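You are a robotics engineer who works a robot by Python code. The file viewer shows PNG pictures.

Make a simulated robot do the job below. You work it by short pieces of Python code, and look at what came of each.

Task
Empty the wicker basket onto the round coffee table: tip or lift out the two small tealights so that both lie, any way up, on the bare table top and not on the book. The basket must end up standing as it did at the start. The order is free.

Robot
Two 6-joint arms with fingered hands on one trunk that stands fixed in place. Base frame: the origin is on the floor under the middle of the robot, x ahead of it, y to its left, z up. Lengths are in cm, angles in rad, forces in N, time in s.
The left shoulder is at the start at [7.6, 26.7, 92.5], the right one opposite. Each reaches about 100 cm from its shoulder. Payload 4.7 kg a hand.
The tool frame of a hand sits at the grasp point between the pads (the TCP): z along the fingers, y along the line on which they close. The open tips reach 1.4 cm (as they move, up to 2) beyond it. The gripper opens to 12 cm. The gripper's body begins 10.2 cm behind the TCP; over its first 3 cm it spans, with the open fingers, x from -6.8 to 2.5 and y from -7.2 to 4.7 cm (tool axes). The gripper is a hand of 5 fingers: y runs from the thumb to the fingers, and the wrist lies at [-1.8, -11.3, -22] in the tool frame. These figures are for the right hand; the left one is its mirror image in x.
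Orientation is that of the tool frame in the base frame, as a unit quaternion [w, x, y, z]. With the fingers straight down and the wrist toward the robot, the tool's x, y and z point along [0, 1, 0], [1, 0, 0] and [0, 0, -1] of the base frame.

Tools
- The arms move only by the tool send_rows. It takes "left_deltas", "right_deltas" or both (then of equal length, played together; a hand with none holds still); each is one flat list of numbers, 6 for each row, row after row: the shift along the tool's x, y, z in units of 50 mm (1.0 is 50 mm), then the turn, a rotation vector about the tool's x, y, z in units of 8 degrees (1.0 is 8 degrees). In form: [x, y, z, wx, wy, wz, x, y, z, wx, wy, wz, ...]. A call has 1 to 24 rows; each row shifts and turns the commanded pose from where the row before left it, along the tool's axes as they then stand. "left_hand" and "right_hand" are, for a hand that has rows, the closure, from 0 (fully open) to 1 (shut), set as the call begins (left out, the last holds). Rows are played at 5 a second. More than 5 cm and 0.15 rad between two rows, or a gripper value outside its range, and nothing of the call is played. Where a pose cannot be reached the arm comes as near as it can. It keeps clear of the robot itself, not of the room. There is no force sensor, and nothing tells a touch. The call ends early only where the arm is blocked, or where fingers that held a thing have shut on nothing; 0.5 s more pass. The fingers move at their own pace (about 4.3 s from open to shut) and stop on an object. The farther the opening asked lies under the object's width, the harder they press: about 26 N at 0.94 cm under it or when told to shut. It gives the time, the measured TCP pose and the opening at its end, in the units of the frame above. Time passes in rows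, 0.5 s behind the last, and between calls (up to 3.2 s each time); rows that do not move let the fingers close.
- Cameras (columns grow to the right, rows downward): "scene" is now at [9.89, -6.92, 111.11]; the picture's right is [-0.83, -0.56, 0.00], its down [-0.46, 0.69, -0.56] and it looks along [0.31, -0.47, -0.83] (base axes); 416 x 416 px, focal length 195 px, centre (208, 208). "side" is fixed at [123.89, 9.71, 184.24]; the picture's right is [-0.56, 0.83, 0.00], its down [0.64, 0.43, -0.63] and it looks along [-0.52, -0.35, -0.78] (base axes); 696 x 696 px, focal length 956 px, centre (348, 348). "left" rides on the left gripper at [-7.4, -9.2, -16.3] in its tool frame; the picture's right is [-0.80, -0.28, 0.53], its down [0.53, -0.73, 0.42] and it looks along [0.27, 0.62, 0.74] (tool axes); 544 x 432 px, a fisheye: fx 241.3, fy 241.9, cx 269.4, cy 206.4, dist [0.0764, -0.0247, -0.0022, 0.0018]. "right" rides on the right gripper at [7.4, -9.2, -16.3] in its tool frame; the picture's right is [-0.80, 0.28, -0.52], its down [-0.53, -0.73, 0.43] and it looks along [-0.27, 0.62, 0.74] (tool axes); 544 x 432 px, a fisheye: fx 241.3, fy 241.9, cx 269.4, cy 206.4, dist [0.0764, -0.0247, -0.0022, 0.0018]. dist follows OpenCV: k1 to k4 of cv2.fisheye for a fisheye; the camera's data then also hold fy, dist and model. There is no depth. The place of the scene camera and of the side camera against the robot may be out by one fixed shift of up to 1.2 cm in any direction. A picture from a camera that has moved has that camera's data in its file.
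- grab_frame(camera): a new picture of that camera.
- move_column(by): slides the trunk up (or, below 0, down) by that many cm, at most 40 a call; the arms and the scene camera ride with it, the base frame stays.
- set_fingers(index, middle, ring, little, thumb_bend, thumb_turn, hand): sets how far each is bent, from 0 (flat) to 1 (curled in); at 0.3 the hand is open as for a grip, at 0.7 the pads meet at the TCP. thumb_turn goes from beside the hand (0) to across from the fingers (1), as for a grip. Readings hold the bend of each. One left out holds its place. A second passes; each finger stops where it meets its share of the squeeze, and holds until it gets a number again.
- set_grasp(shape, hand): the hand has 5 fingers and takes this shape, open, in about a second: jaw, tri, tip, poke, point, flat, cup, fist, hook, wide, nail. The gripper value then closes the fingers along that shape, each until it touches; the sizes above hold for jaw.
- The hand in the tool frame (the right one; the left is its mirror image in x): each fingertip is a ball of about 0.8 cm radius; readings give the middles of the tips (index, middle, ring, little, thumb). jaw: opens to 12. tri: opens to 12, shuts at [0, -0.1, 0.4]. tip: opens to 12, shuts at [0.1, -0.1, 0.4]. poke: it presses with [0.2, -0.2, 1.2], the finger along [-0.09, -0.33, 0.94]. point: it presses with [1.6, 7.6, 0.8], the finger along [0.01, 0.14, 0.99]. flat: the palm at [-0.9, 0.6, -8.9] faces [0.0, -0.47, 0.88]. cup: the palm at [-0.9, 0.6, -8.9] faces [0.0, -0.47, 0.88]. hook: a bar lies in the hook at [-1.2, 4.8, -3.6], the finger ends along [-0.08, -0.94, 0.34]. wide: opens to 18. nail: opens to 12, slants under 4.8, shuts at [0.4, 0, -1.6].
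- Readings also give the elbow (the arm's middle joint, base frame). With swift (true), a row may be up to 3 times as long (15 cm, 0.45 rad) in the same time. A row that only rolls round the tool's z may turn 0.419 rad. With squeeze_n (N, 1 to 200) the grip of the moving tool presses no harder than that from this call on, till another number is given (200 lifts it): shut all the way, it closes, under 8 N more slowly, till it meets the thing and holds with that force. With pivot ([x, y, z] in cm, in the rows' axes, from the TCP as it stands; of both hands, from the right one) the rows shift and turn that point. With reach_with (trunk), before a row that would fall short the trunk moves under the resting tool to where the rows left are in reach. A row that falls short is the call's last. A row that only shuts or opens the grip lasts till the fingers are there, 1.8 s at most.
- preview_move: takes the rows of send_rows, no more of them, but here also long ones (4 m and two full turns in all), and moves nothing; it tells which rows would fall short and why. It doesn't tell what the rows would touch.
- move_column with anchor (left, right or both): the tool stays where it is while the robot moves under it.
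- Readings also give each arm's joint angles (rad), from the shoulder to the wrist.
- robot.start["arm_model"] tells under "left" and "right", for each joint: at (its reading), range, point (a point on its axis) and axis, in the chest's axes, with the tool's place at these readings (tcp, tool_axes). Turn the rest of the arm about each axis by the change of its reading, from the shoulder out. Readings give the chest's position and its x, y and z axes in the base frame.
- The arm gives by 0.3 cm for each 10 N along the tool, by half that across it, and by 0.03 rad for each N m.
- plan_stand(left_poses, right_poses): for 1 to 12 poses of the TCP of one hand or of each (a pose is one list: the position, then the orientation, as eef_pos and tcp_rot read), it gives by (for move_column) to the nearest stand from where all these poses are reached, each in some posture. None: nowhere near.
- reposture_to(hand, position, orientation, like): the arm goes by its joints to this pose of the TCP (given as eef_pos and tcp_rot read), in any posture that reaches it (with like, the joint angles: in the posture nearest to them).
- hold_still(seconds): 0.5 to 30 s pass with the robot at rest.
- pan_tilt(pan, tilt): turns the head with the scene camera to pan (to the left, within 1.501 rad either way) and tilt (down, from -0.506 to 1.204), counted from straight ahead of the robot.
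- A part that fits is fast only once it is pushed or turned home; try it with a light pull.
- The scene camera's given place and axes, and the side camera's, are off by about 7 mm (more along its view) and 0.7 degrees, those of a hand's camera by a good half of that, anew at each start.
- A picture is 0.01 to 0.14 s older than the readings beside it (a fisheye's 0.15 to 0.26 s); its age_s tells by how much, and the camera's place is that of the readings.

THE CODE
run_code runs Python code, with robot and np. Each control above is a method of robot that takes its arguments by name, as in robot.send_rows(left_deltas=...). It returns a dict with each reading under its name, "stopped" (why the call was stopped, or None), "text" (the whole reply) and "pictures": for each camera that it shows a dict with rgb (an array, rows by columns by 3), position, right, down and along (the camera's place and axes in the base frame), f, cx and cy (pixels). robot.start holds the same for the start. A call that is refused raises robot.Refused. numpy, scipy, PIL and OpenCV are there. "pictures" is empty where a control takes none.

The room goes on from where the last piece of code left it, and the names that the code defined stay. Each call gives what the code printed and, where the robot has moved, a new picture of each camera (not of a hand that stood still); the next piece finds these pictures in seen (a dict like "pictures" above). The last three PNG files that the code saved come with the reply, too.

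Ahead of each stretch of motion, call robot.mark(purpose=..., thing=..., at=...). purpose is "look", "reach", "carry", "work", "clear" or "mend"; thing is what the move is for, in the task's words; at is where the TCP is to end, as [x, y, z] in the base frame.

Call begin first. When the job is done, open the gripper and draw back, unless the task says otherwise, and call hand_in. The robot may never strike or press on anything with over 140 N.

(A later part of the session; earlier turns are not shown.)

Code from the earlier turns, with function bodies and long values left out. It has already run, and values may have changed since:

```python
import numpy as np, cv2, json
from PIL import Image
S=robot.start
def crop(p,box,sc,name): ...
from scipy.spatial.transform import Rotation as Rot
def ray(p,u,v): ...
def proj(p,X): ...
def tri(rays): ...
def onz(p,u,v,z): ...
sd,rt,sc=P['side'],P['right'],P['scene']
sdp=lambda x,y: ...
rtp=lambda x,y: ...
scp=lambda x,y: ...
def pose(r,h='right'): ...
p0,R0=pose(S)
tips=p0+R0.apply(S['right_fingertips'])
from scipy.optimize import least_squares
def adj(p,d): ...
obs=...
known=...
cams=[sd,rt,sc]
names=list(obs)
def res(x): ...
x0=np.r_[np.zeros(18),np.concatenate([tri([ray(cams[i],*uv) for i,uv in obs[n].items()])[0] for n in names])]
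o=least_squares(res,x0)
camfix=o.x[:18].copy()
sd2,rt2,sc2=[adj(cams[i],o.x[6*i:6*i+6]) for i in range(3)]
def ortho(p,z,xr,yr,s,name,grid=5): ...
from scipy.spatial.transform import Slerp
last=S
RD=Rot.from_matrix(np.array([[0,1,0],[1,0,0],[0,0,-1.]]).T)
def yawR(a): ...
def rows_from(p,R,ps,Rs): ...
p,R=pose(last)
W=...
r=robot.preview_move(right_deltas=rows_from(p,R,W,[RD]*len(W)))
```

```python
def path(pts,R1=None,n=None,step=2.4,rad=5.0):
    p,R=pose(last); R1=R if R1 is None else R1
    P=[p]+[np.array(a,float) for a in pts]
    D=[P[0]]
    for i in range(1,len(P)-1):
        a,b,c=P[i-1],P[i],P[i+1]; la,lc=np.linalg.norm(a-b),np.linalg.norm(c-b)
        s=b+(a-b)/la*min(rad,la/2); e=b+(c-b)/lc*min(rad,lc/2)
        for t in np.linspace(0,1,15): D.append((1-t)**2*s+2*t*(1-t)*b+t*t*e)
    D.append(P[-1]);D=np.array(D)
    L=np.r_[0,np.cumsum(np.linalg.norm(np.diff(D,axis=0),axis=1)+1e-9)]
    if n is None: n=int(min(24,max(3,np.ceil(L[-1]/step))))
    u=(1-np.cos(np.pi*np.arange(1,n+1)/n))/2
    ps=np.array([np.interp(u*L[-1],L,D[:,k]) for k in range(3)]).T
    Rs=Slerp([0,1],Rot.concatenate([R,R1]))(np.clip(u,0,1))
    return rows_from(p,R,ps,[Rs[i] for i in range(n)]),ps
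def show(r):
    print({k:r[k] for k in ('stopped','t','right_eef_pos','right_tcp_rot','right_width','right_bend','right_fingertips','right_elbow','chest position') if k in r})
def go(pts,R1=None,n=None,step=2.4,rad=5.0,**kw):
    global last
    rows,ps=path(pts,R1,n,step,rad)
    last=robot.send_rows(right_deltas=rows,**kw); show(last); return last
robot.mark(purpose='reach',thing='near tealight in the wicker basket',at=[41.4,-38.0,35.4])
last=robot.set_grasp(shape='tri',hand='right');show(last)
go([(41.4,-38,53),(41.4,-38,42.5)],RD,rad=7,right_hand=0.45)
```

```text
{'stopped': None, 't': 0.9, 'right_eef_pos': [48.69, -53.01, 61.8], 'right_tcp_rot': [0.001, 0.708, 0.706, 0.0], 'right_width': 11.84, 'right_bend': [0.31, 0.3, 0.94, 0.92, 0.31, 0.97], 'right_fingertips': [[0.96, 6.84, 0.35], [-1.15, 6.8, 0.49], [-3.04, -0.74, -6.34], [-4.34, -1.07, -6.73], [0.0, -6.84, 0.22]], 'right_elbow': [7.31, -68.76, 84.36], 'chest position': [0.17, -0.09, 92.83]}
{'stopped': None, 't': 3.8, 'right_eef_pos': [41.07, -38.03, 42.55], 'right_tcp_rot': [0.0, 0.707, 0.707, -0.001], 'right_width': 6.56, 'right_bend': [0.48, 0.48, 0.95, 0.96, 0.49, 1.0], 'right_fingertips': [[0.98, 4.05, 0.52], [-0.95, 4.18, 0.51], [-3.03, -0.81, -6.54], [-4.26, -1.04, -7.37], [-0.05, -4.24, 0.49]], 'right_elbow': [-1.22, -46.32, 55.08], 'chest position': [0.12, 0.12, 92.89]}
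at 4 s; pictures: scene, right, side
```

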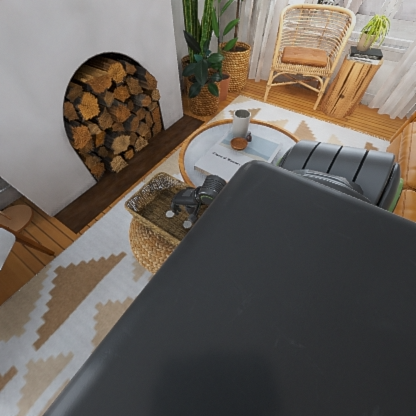

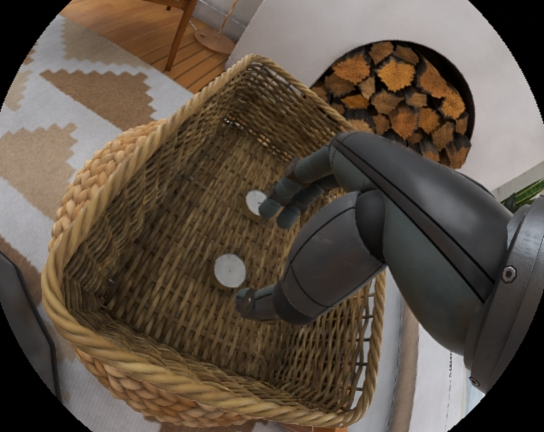

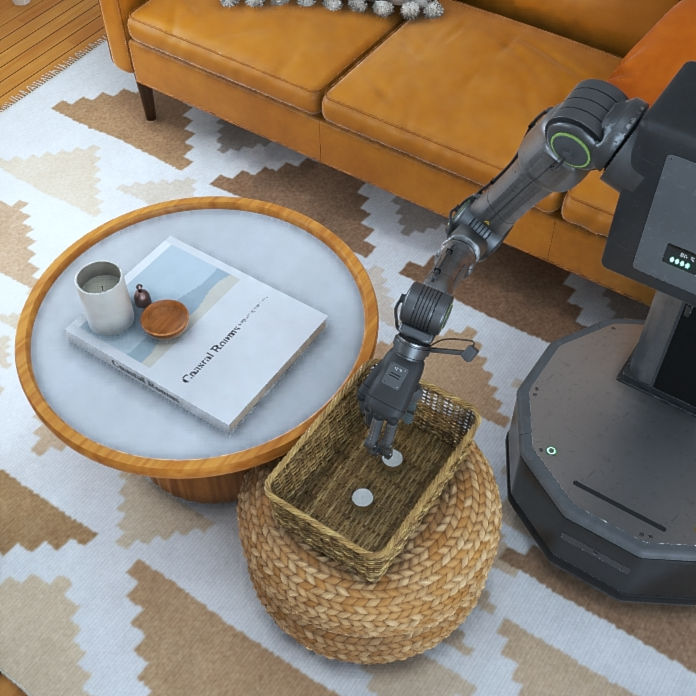

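```python
V1={k:seen[k] for k in seen}; L1=last
print({a:b for a,b in V1['right'].items() if a!='rgb'})
def mark_crop(p,box,sc_,name,pts=(),circles=()):
    im=np.array(Image.fromarray(p['rgb']).crop(box).resize((int((box[2]-box[0])*sc_),int((box[3]-box[1])*sc_)),Image.BICUBIC))
    for X in pts:
        uv=(proj(p,X)[0]-box[:2])*sc_; d=np.linalg.norm(np.array(X)-p['position']); cv2.circle(im,(int(uv[0]),int(uv[1])),int(0.8/d*p['f']*sc_),(255,0,0),1);cv2.circle(im,(int(uv[0]),int(uv[1])),2,(255,0,0),-1)
    for c in circles:
        t=np.linspace(0,2*np.pi,40); uv=(proj(p,np.array(c)+np.c_[1.9*np.cos(t),1.9*np.sin(t),0*t])-box[:2])*sc_
        cv2.polylines(im,[uv.astype(np.int32)],True,(0,255,0),1)
    Image.fromarray(im).save(name)
def tipsof(r):
    p,R=pose(r); return p+R.apply(r['right_fingertips'])
T=tipsof(last)[[0,1,4]]
A=np.array([51.46,-38.18,34.9]);B=np.array([41.42,-38.17,34.9])
mark_crop(V1['right'],(190,170,330,330),6,'a.png',T,[A,B])
mark_crop(adj(V1['side'],camfix[:6]),(330,400,440,520),8,'b.png',T,[A,B])
mark_crop(adj(V1['scene'],camfix[12:]),(150,170,230,240),12,'c.png',T,[A,B])
def blob(p,u,v,r=22):
    im=p['rgb'].astype(float); u0,v0=int(u)-r,int(v)-r; w=im[v0:v0+2*r,u0:u0+2*r,2]
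    w=cv2.resize(w,None,fx=8,fy=8,interpolation=cv2.INTER_CUBIC)
    hi=np.median(w[r*8-24:r*8+24,r*8-24:r*8+24]);lo=np.percentile(w,25)
    m=(w>(hi+lo)/2).astype(np.uint8);n,lab=cv2.connectedComponents(m);m=(lab==lab[r*8+12,r*8+12]).astype(np.uint8)
    c=max(cv2.findContours(m,cv2.RETR_EXTERNAL,cv2.CHAIN_APPROX_NONE)[0],key=len)[:,0,:]
    return (c+0.5)/8+[u0,v0]
def circ(p,c,z):
    Q=np.array([onz(p,u,v,z) for u,v in c[::4]])[:,:2]
    s=np.linalg.lstsq(np.c_[2*Q,np.ones(len(Q))],(Q**2).sum(1),rcond=None)[0]
    return s[:2].round(2),round(2*np.sqrt(s[2]+s[0]**2+s[1]**2),2)
cb1=blob(V1['right'],230,270,26);cb0=blob(rt,88.7,286.7);cbs=blob(sd,392.6,458)
for z in(34,34.5,35,35.5,36):
    print(z,circ(V1['right'],cb1,z),circ(rt,cb0,z),circ(sd2,cbs,z))
```

```text
{'position': array([ 31.86, -30.51,  58.8 ]), 'right': array([ 0.2806, -0.803 ,  0.5257]), 'down': array([-0.7332, -0.5328, -0.4225]), 'along': array([ 0.6194, -0.2669, -0.7383]), 'f': 241.3, 'cx': 269.4, 'cy': 206.4, 'fy': 241.9, 'dist': array([ 0.0764, -0.0247, -0.0022,  0.0018]), 'model': 'fisheye', 'age_s': 0.24}
34 (array([ 41.73, -37.88]), np.float64(3.88)) (array([ 41.33, -37.53]), np.float64(3.87)) (array([ 40.97, -38.42]), np.float64(3.76))
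34.5 (array([ 41.53, -37.73]), np.float64(3.8)) (array([ 41.31, -37.62]), np.float64(3.82)) (array([ 41.25, -38.26]), np.float64(3.74))
35 (array([ 41.33, -37.58]), np.float64(3.72)) (array([ 41.29, -37.71]), np.float64(3.78)) (array([ 41.52, -38.1 ]), np.float64(3.73))
35.5 (array([ 41.13, -37.44]), np.float64(3.64)) (array([ 41.27, -37.8 ]), np.float64(3.73)) (array([ 41.8 , -37.94]), np.float64(3.72))
36 (array([ 40.93, -37.29]), np.float64(3.56)) (array([ 41.24, -37.89]), np.float64(3.69)) (array([ 42.08, -37.78]), np.float64(3.71))
at 4 s; pictures: a.png, b.png, c.png
```

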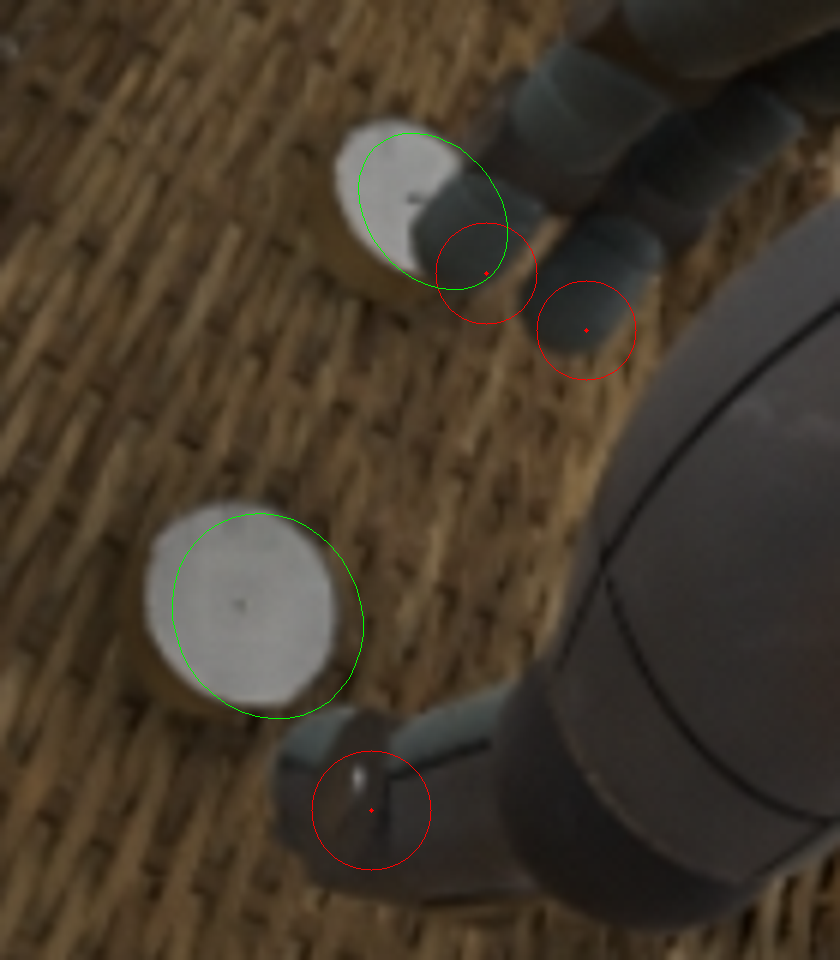

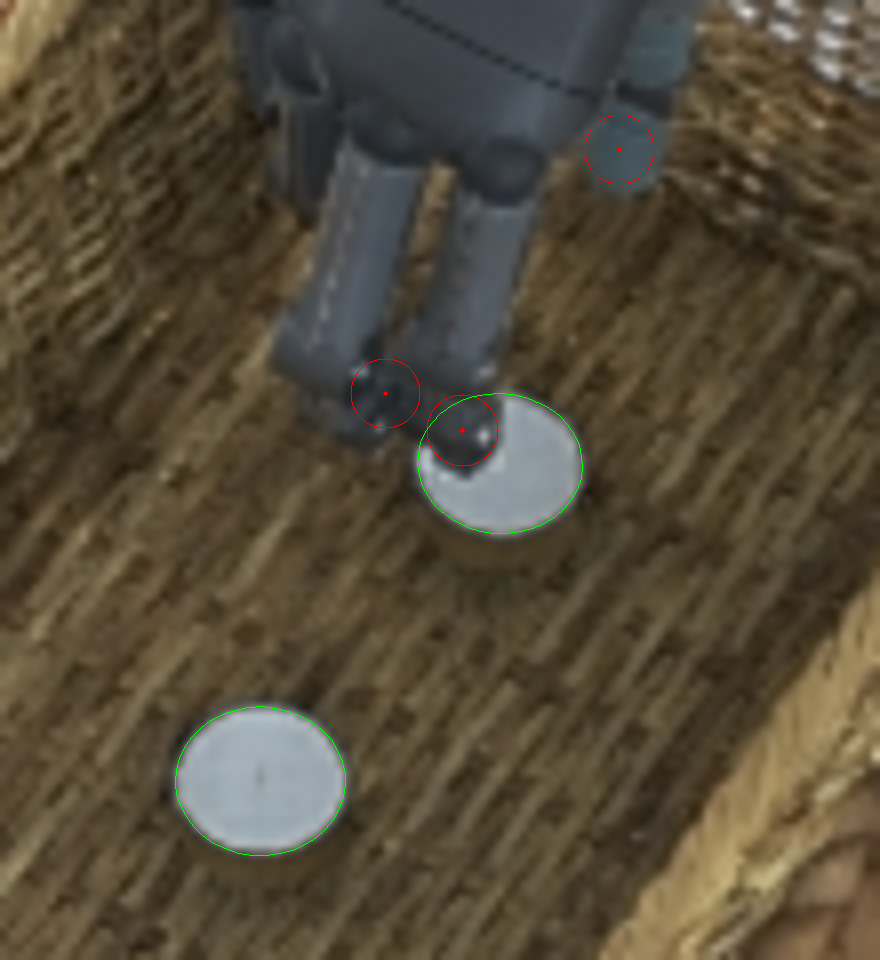

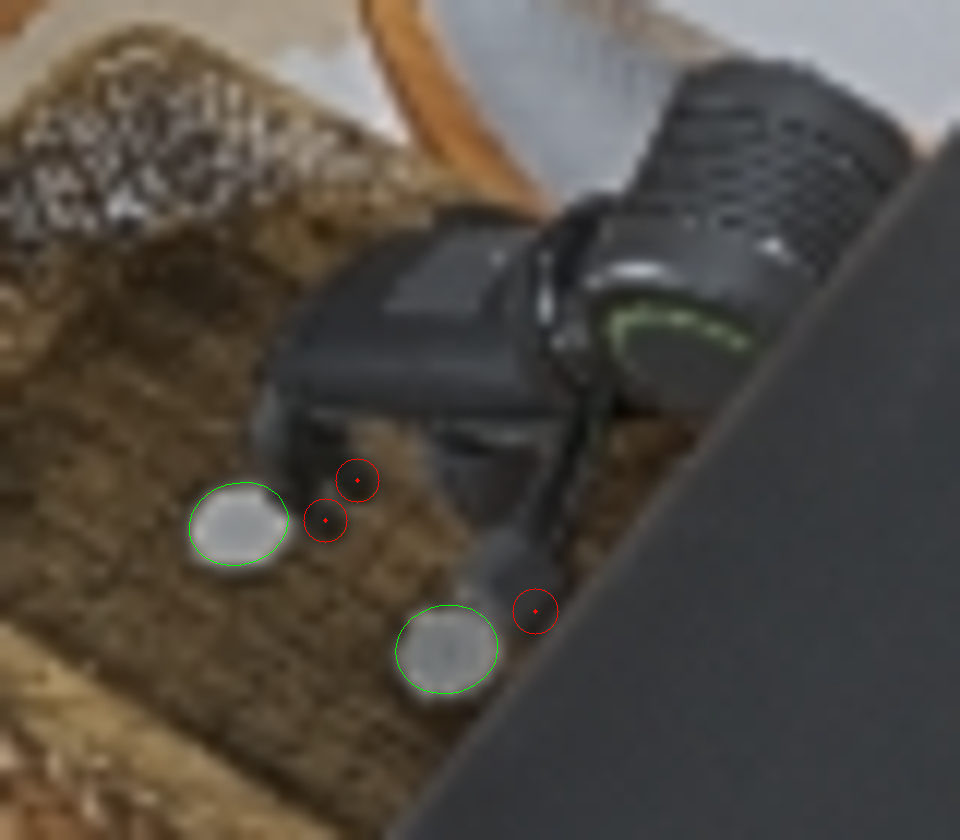

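```python
robot.mark(purpose='reach',thing='near tealight in the wicker basket',at=[41.3,-38.1,34.8])
go([(41.3,-38.1,34.8)],RD,n=7)
T=tipsof(last)[[0,1,4]]
V2={k:robot.grab_frame(camera=k)['pictures'][k] for k in('right','side')}
mark_crop(V2['right'],(190,170,330,330),6,'a.png',T,[A,B])
mark_crop(adj(V2['side'],camfix[:6]),(330,400,440,520),8,'b.png',T,[A,B])
```

```text
{'stopped': None, 't': 6.1, 'right_eef_pos': [41.55, -37.96, 34.77], 'right_tcp_rot': [0.001, 0.708, 0.706, 0.0], 'right_width': 6.58, 'right_bend': [0.48, 0.48, 0.95, 0.96, 0.49, 1.0], 'right_fingertips': [[0.98, 4.05, 0.52], [-0.95, 4.18, 0.51], [-3.03, -0.81, -6.54], [-4.26, -1.04, -7.37], [-0.05, -4.24, 0.49]], 'right_elbow': [-2.44, -41.71, 53.49], 'chest position': [0.12, 0.13, 92.89]}
at 6 s; pictures: scene, right, side, a.png, b.png
```

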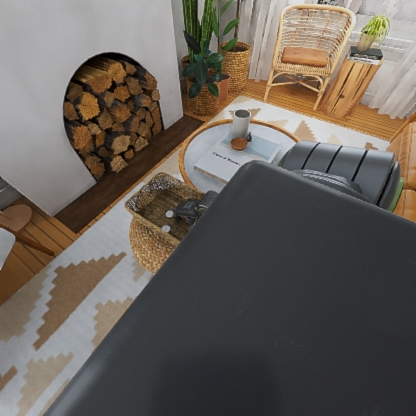

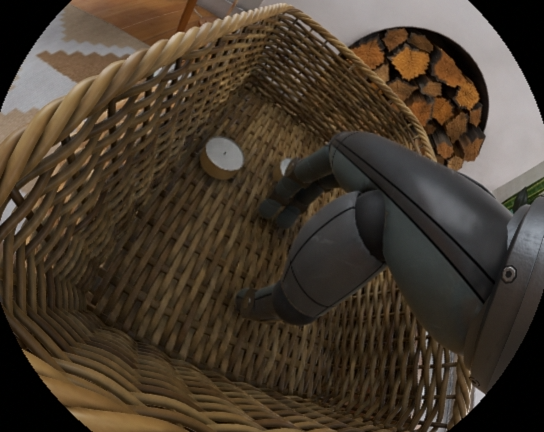

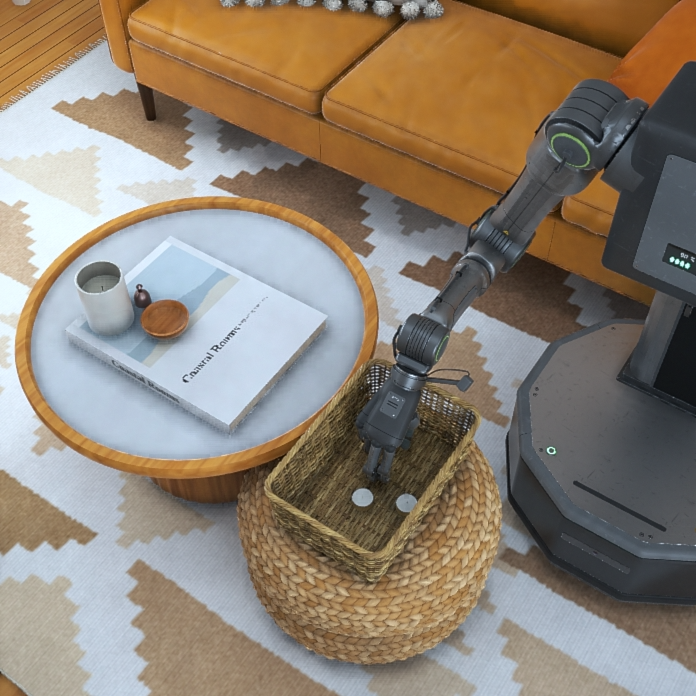

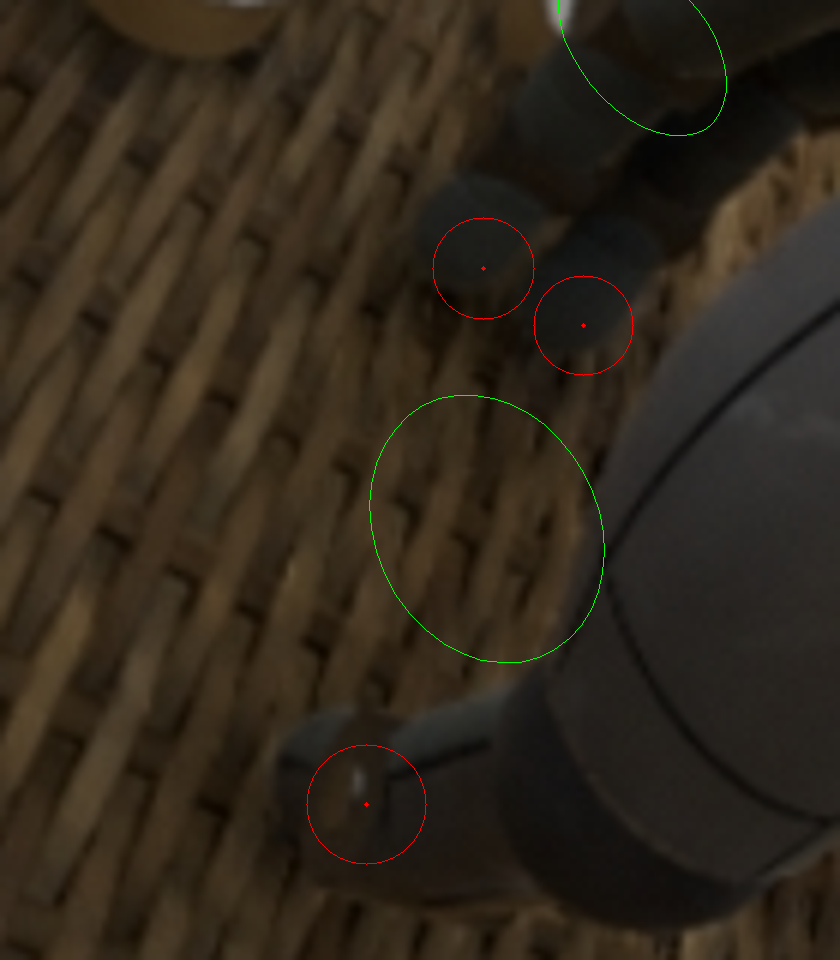

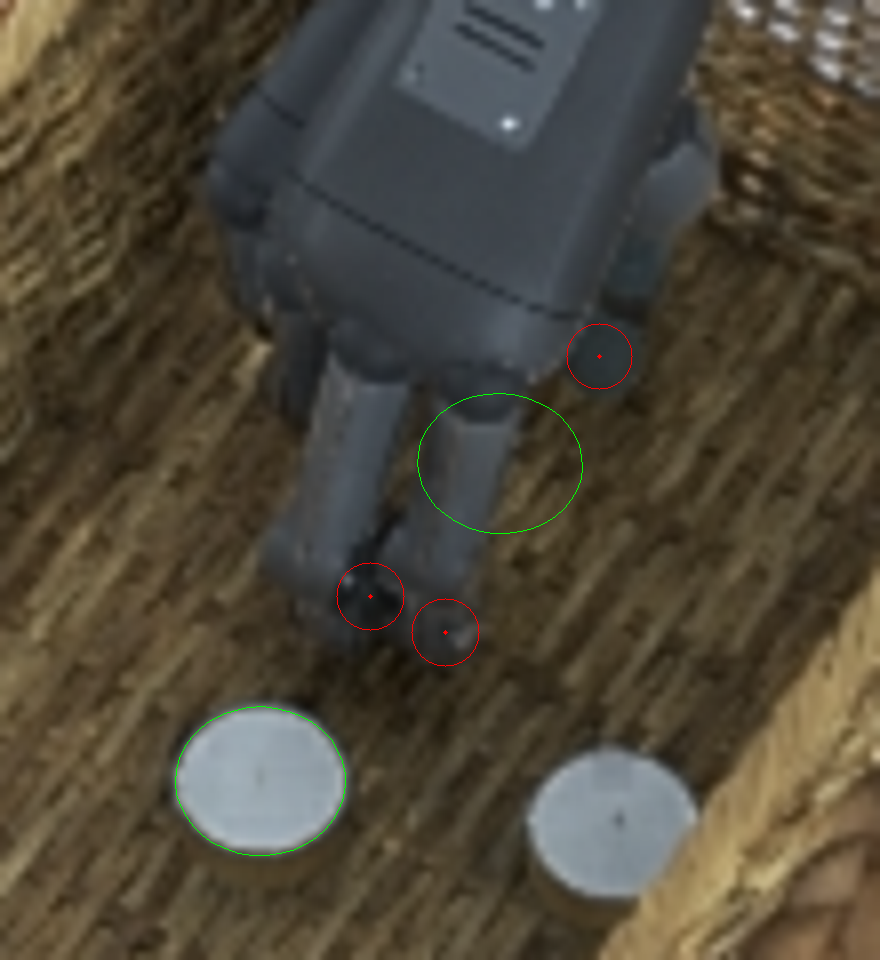

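```python
print(last['text']); print(L1['right_joint angles'])
L2=last
V3={k:robot.grab_frame(camera=k)['pictures'][k] for k in('right','side','scene')}
off_cam=np.array([0.32,0.40,0])
def hc(p):
    q=dict(p);q['position']=np.array(p['position'])+off_cam[0]*p['right']+off_cam[1]*p['down']+off_cam[2]*p['along'];return q
s3=adj(V3['side'],camfix[:6])
c3=blob(V3['right'],224,154,28)
for z in(34.5,34.85,35.2,35.6,36):
    print(z,circ(hc(V3['right']),c3,z),onz(s3,330+613/8,400+822/8,z).round(2))
crop(V3['right'],(130,60,330,260),5,'a.png')
crop(V3['side'],(330,430,470,570),7,'b.png')
d=np.abs(V3['side']['rgb'].astype(int)-sd['rgb'].astype(int)).clip(0,85).astype(np.uint8)*3
crop(d,(230,330,530,630),3,'c.png')
```

```text
t: 6.1
left_eef_pos: [56.85, 45.17, 61.9]
left_tcp_rot: [0.0, 0.707, 0.707, 0.0]
left_width: 11.94
left_shape: jaw
left_bend: [0.3, 0.3, 0.3, 0.3, 0.3, 0.97]
left_fingertips: [[-0.7, 6.79, 0.4], [1.39, 6.79, 0.5], [3.27, 6.86, 0.04], [5.13, 6.69, -2.13], [0.0, -6.92, 0.25]]
left_joint angles: [0.253, 0.918, 0.0, 2.108, 0.787, -1.534, 0.485]
left_elbow: [19.35, 60.05, 68.22]
right_eef_pos: [41.55, -37.96, 34.77]
right_tcp_rot: [0.001, 0.708, 0.706, 0.0]
right_width: 6.58
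right_shape: tri
right_bend: [0.48, 0.48, 0.95, 0.96, 0.49, 1.0]
right_fingertips: [[0.98, 4.05, 0.52], [-0.95, 4.18, 0.51], [-3.03, -0.81, -6.54], [-4.26, -1.04, -7.37], [-0.05, -4.24, 0.49]]
right_joint angles: [-0.284, 0.361, 0.0, 2.061, 0.305, -1.114, 0.099]
right_elbow: [-2.44, -41.71, 53.49]
right joints allow a turn about the tool's z of: [1.745, -2.094]
trunk travel left (down, up): [-40.1, 53.9]
chest position: [0.12, 0.13, 92.89]
chest axes: [[1.0, 0.0, -0.0022], [0.0, 1.0, -0.0006], [0.0022, 0.0006, 1.0]]
head pan, tilt: [-0.981, 0.972]
[-0.26, 0.473, 0.0, 2.265, 0.351, -1.311, 0.239]
34.5 (array([ 48.42, -30.97]), np.float64(3.87)) [ 47.81 -31.17  34.5 ]
34.85 (array([ 48.08, -30.97]), np.float64(3.79)) [ 47.99 -31.07  34.85]
35.2 (array([ 47.73, -30.97]), np.float64(3.7)) [ 48.17 -30.98  35.2 ]
35.6 (array([ 47.34, -30.97]), np.float64(3.61)) [ 48.37 -30.87  35.6 ]
36 (array([ 46.94, -30.97]), np.float64(3.52)) [ 48.58 -30.76  36.  ]
at 6 s; pictures: a.png, b.png, c.png
```

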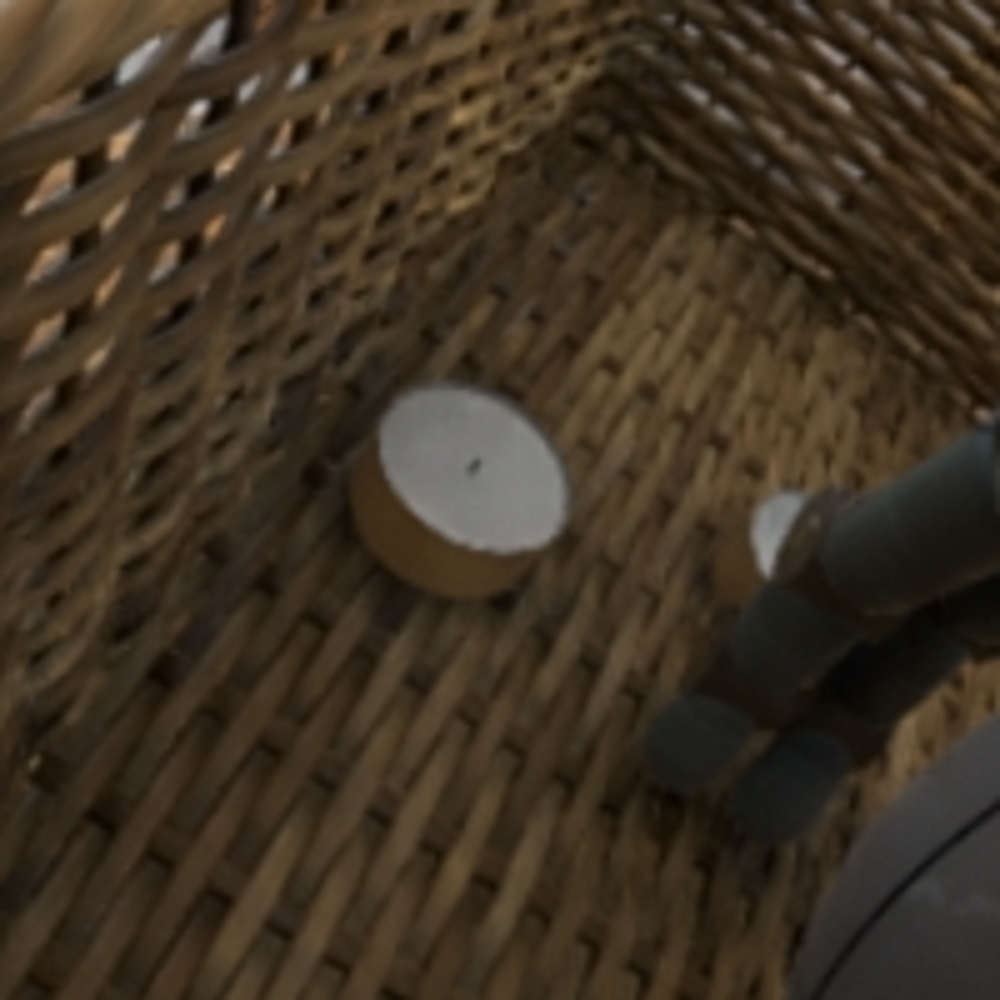

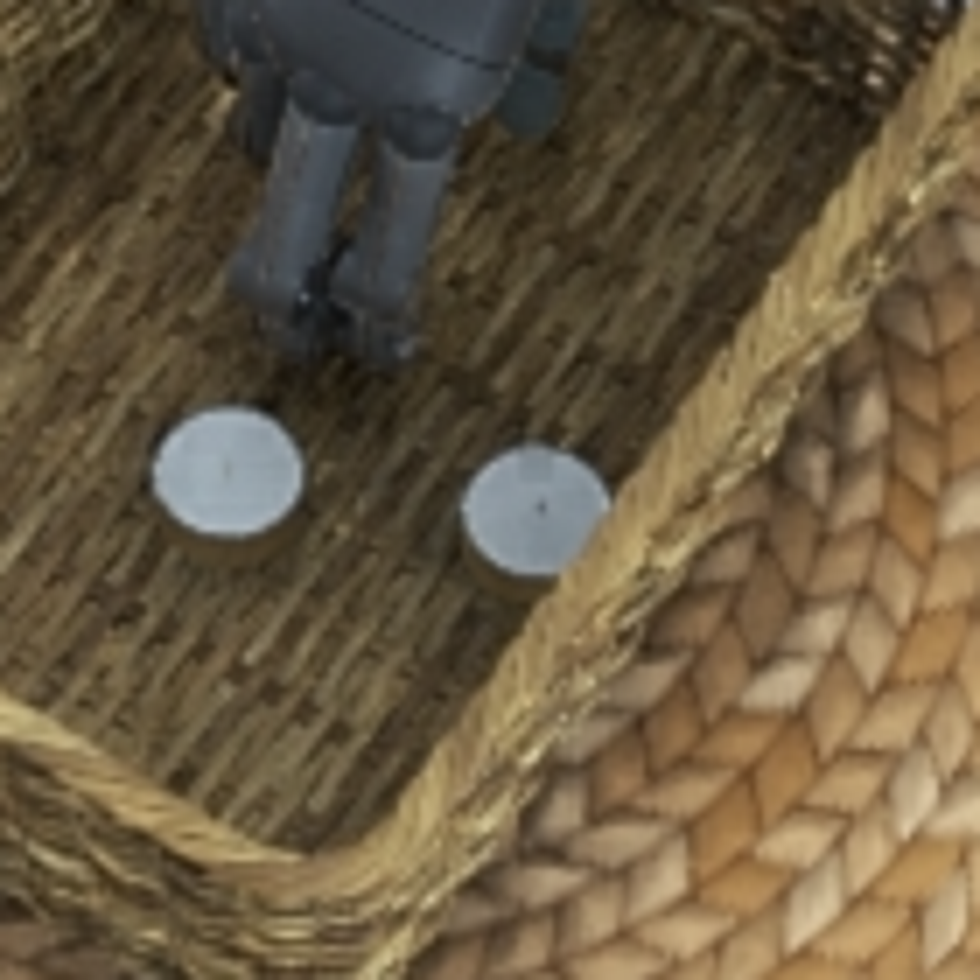

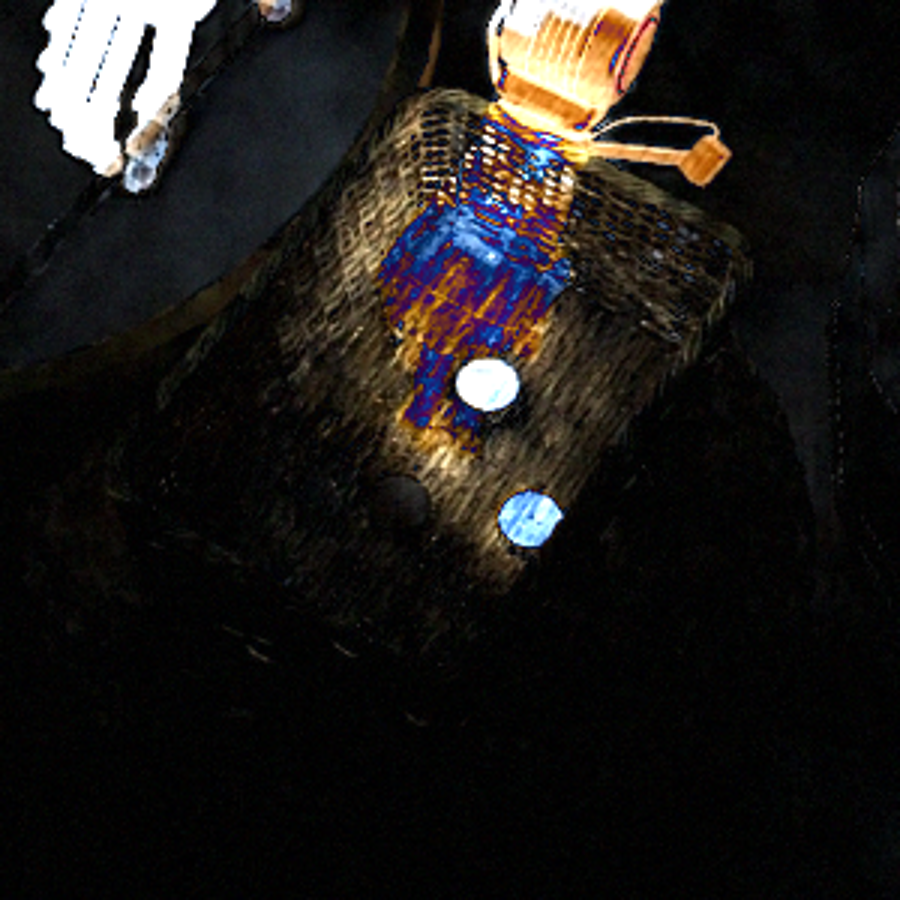

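```python
ims=[]
for p in (sd2,hc(rt),hc(V1['right']),hc(V3['right'])):
    ortho(p,44.5,(26,68),(-34,-21),22,'t.png',grid=2); ims.append(np.array(Image.open('t.png')))
Image.fromarray(np.hstack(ims)).save('a.png')
ims=[]
for p in (hc(rt),hc(V1['right']),hc(V3['right'])):
    ortho(p,33.3,(30,64),(-42,-25),24,'t.png',grid=2); ims.append(np.array(Image.open('t.png')))
Image.fromarray(np.hstack(ims)).save('b.png')
import os;os.remove('t.png')
B2=np.array([48.05,-31.0,34.87])
mark_crop(hc(V3['right']),(180,115,320,240),7,'c.png',T,[B2,B2-[0,0,1.6],A])
```

```text
at 6 s; pictures: a.png, b.png, c.png
```

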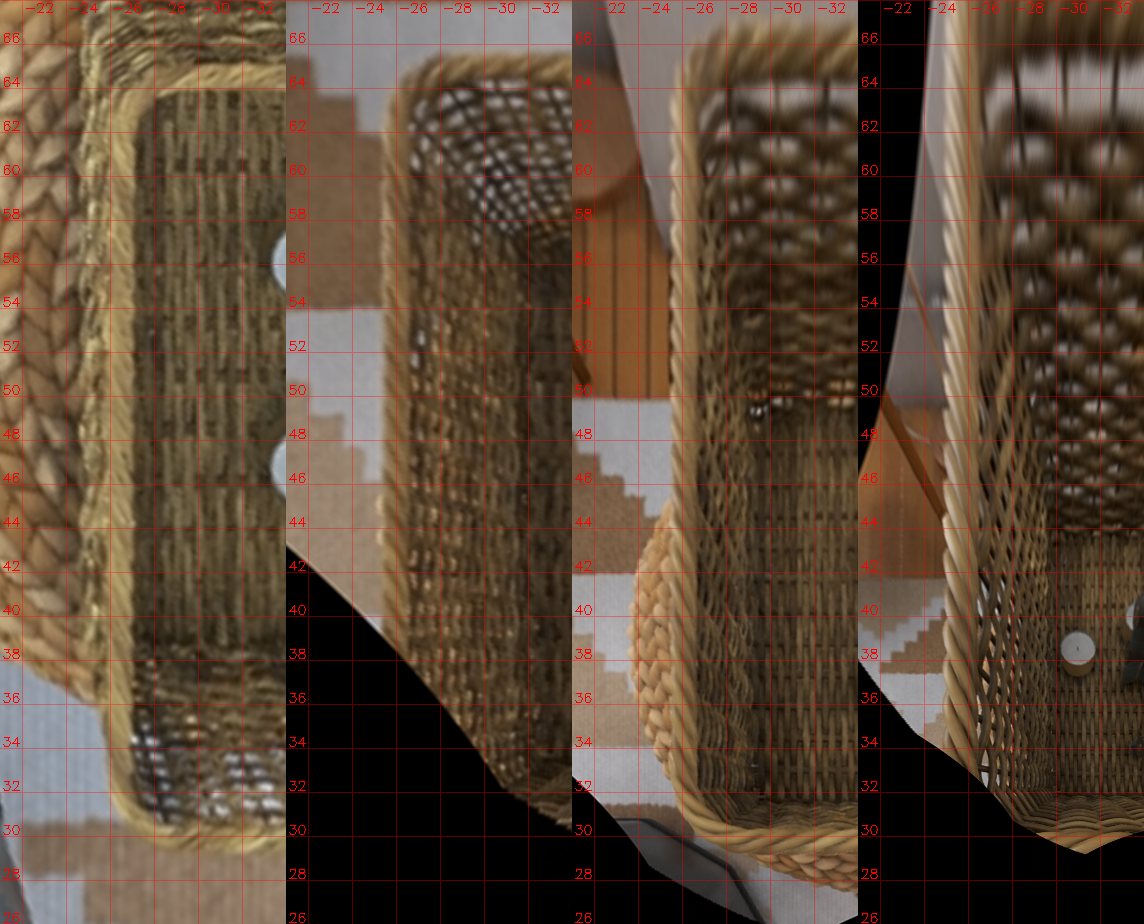

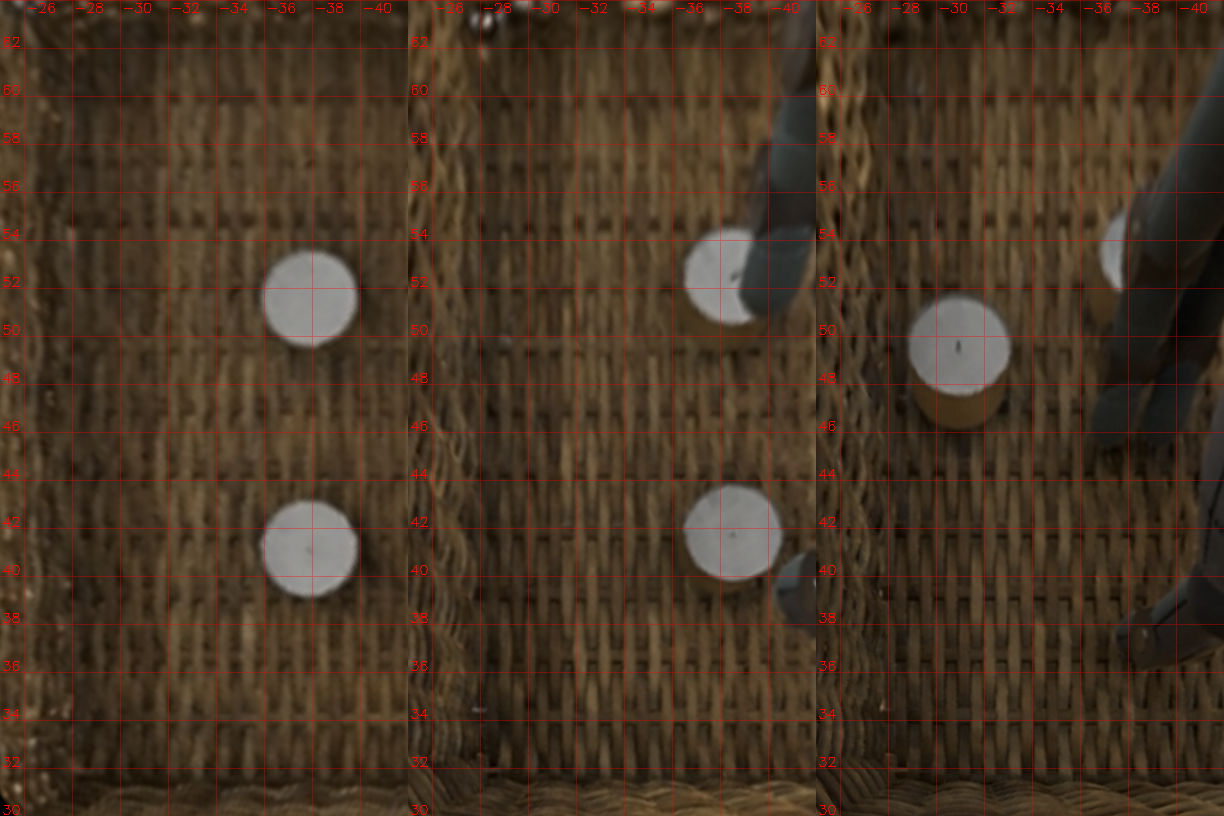

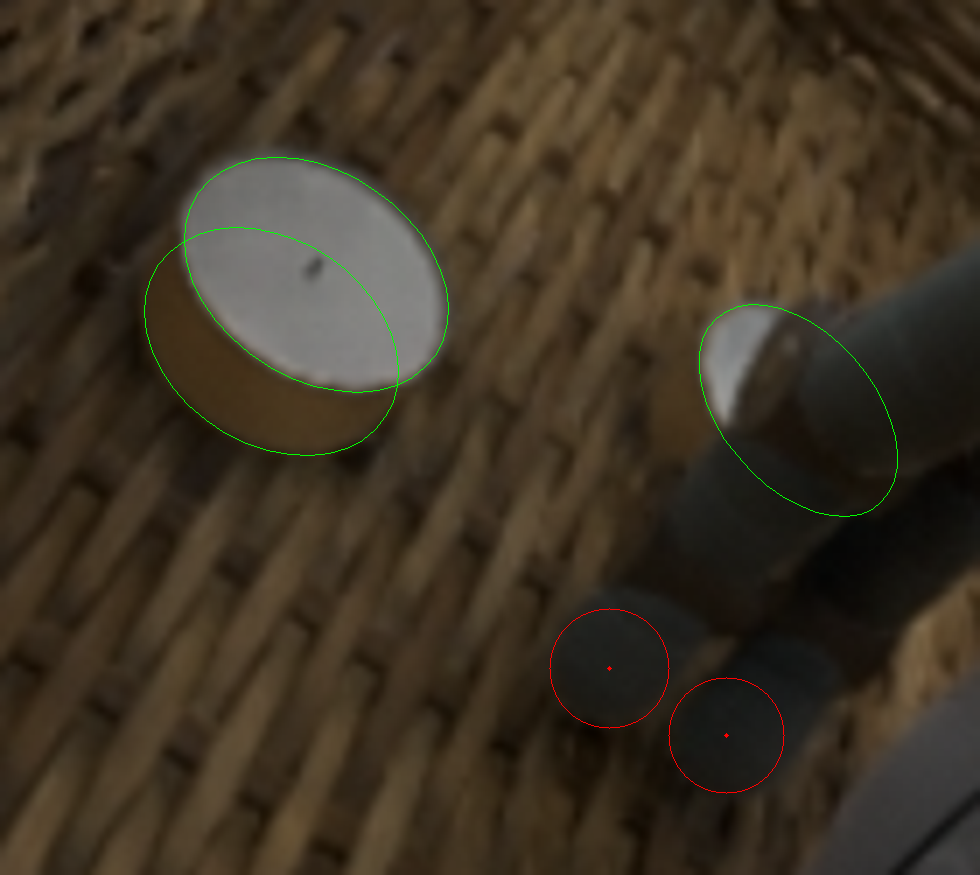

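```python
cmd=[np.array([41.59,-38.01,34.76]),pose(last)[1]]
def path(pts,R1=None,n=None,step=2.4,rad=5.0,rot_end=0.75):
    p,R=cmd; R1=R if R1 is None else R1
    P=[p]+[np.array(a,float) for a in pts]
    D=[P[0]]
    for i in range(1,len(P)-1):
        a,b,c=P[i-1],P[i],P[i+1]; la,lc=np.linalg.norm(a-b),np.linalg.norm(c-b)
        s=b+(a-b)/la*min(rad,la/2); e=b+(c-b)/lc*min(rad,lc/2)
        for t in np.linspace(0,1,15): D.append((1-t)**2*s+2*t*(1-t)*b+t*t*e)
    D.append(P[-1]);D=np.array(D)
    L=np.r_[0,np.cumsum(np.linalg.norm(np.diff(D,axis=0),axis=1)+1e-9)]
    if n is None: n=int(min(24,max(3,np.ceil(L[-1]/step))))
    u=(1-np.cos(np.pi*np.arange(1,n+1)/n))/2
    ps=np.array([np.interp(u*L[-1],L,D[:,k]) for k in range(3)]).T
    Rs=Slerp([0,1],Rot.concatenate([R,R1]))(np.clip(u/rot_end,0,1))
    return rows_from(p,R,ps,[Rs[i] for i in range(n)]),ps,R1
def go(pts,R1=None,n=None,step=2.4,rad=5.0,**kw):
    global last,cmd
    rows,ps,R1=path(pts,R1,n,step,rad)
    pv=robot.preview_move(right_deltas=rows)['text']
    if 'every row is in reach' not in pv: print(pv); raise RuntimeError('reach')
    last=robot.send_rows(right_deltas=rows,**kw); show(last)
    cmd=[ps[-1],R1] if last['stopped'] is None else list(pose(last))
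    return last
RT=Rot.from_euler('x',7,degrees=True)*RD
print('tool z',RT.apply([0,0,1]))
assert RT.apply([0,0,1])[1]>0
g=[48.08,-31.05,34.85]
robot.mark(purpose='mend',thing='tealight that shifted to the basket wall',at=g)
go([(41.6,-38,39.8),(48.08,-31.2,39.8),g],RT,n=18,rad=3)
T=tipsof(last)[[0,1,4]]
V4={k:robot.grab_frame(camera=k)['pictures'][k] for k in('right','side')}
mark_crop(hc(V4['right']),(190,170,330,330),6,'a.png',T,[A,B2])
```

```text
tool z [ 0.          0.12186934 -0.99254615]
{'stopped': None, 't': 10.0, 'right_eef_pos': [47.98, -30.89, 34.98], 'right_tcp_rot': [-0.044, 0.704, 0.707, 0.044], 'right_width': 6.58, 'right_bend': [0.48, 0.48, 0.95, 0.96, 0.49, 1.0], 'right_fingertips': [[0.98, 4.05, 0.52], [-0.95, 4.18, 0.51], [-3.03, -0.81, -6.54], [-4.26, -1.04, -7.37], [-0.05, -4.24, 0.49]], 'right_elbow': [4.33, -36.44, 51.01], 'chest position': [0.15, 0.15, 92.89]}
at 10 s; pictures: scene, right, side, a.png
```

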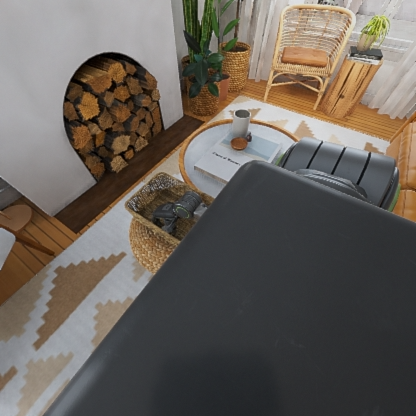

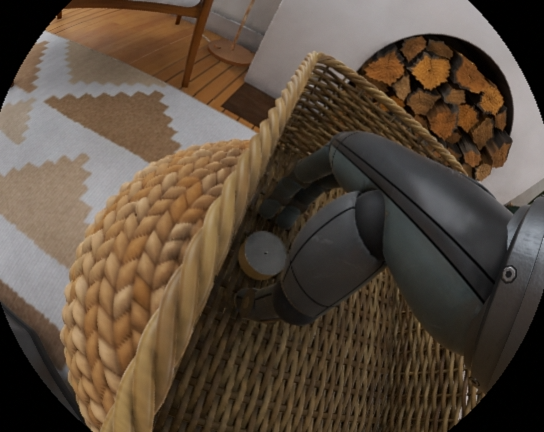

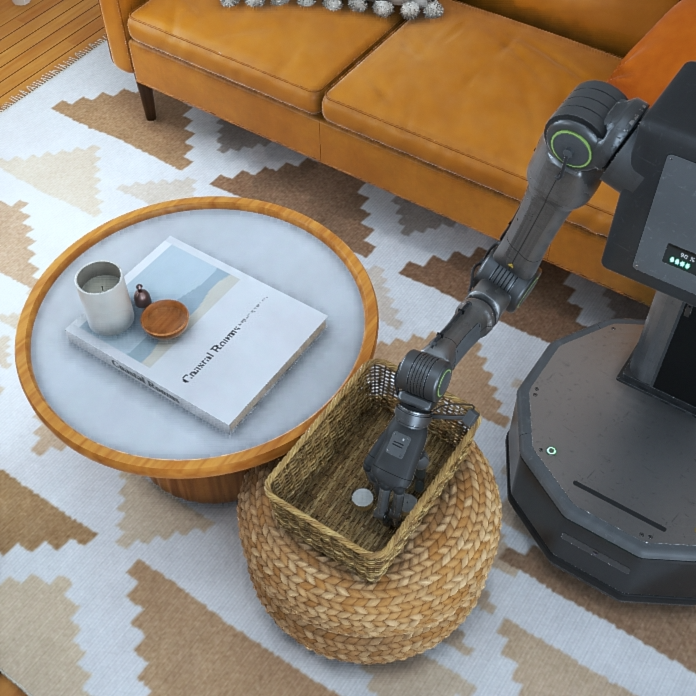

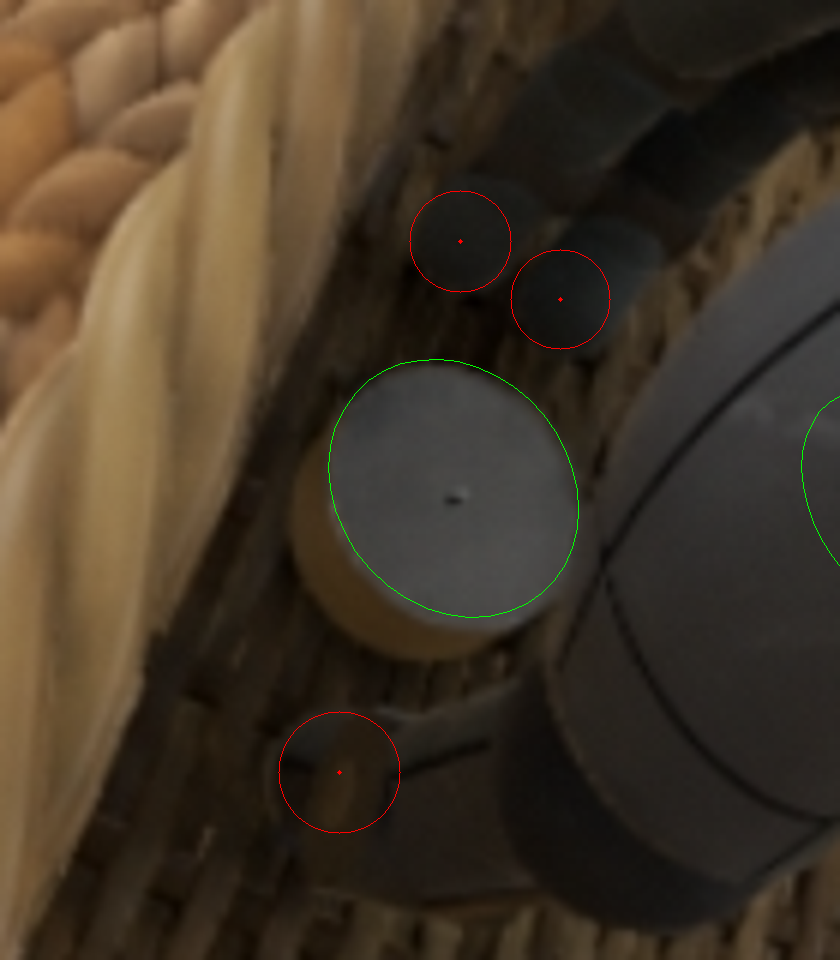

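```python
g=[48.08,-31.12,34.65]
robot.mark(purpose='reach',thing='first tealight in the wicker basket',at=g)
rows,ps,_=path([g],RT,n=2)
last=robot.send_rows(right_deltas=rows+[0.]*6*5,right_hand=1.0,squeeze_n=8);show(last);cmd=[ps[-1],RT]
G1=last
T=tipsof(last)[[0,1,4]]
V5={k:robot.grab_frame(camera=k)['pictures'][k] for k in('right','side')}
mark_crop(hc(V5['right']),(190,170,330,330),6,'a.png',T,[B2])
```

```text
{'stopped': None, 't': 12.0, 'right_eef_pos': [47.93, -31.07, 34.84], 'right_tcp_rot': [-0.042, 0.705, 0.707, 0.045], 'right_width': 3.35, 'right_bend': [0.61, 0.61, 0.95, 0.96, 0.57, 1.0], 'right_fingertips': [[1.02, 2.2, 0.41], [-1.1, 2.24, 0.38], [-3.03, -0.81, -6.54], [-4.26, -1.04, -7.37], [-0.02, -2.77, 0.3]], 'right_elbow': [4.12, -36.41, 50.77], 'chest position': [0.13, 0.16, 92.89]}
at 12 s; pictures: scene, right, side, a.png
```

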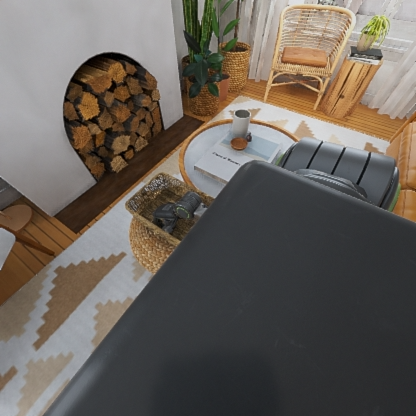

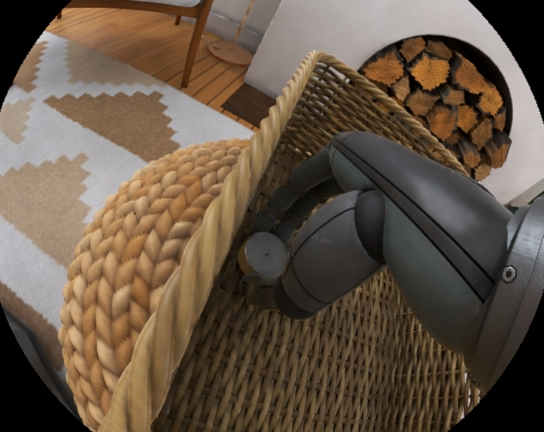

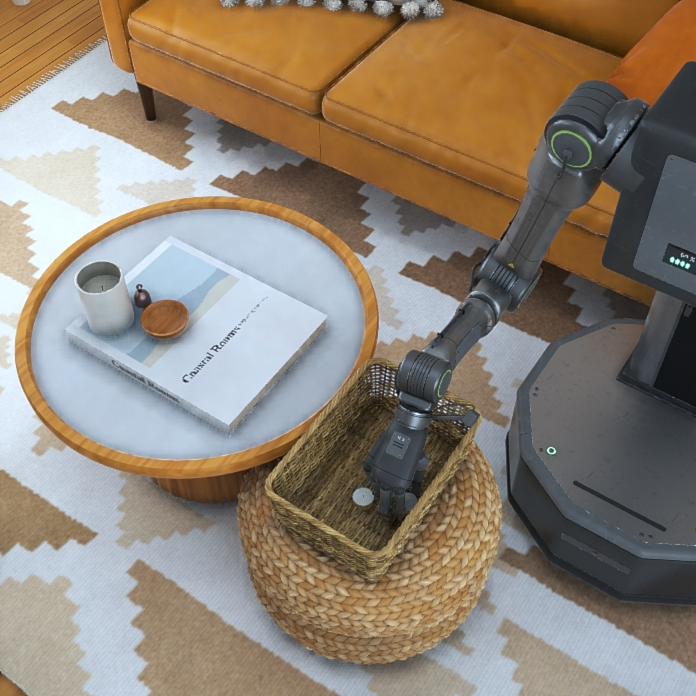

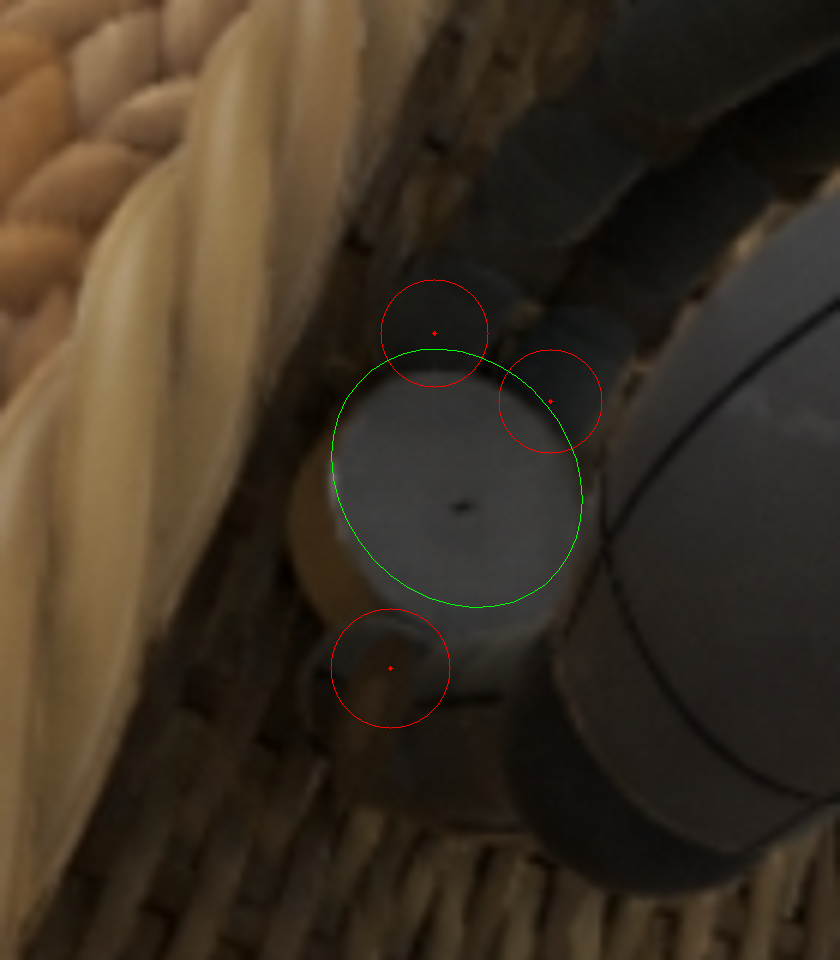

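```python
robot.mark(purpose='carry',thing='first tealight to the bare table top',at=[35.0,-58.0,41.2])
go([(47.3,-33,52.5),(35,-58,52.5),(35,-58,44.5)],RT,n=24,rad=6)
T=tipsof(last)[[0,1,4]]
V6={k:robot.grab_frame(camera=k)['pictures'][k] for k in('right','side','scene')};L6=last
mark_crop(hc(V6['right']),(190,170,330,330),6,'a.png',T,[])
mark_crop(adj(V6['side'],camfix[:6]),(210,270,410,450),5,'b.png',T,[])
```

```text
{'stopped': None, 't': 17.2, 'right_eef_pos': [34.94, -58.12, 44.61], 'right_tcp_rot': [-0.046, 0.705, 0.707, 0.045], 'right_width': 3.08, 'right_bend': [0.62, 0.61, 1.0, 1.0, 0.58, 1.0], 'right_fingertips': [[1.03, 2.11, 0.48], [-0.97, 2.16, 0.44], [-2.97, -0.52, -7.8], [-4.43, -0.7, -8.39], [-0.09, -2.73, 0.28]], 'right_elbow': [-5.89, -65.63, 79.66], 'chest position': [0.2, -0.09, 92.89]}
at 17 s; pictures: scene, right, side, a.png, b.png
```

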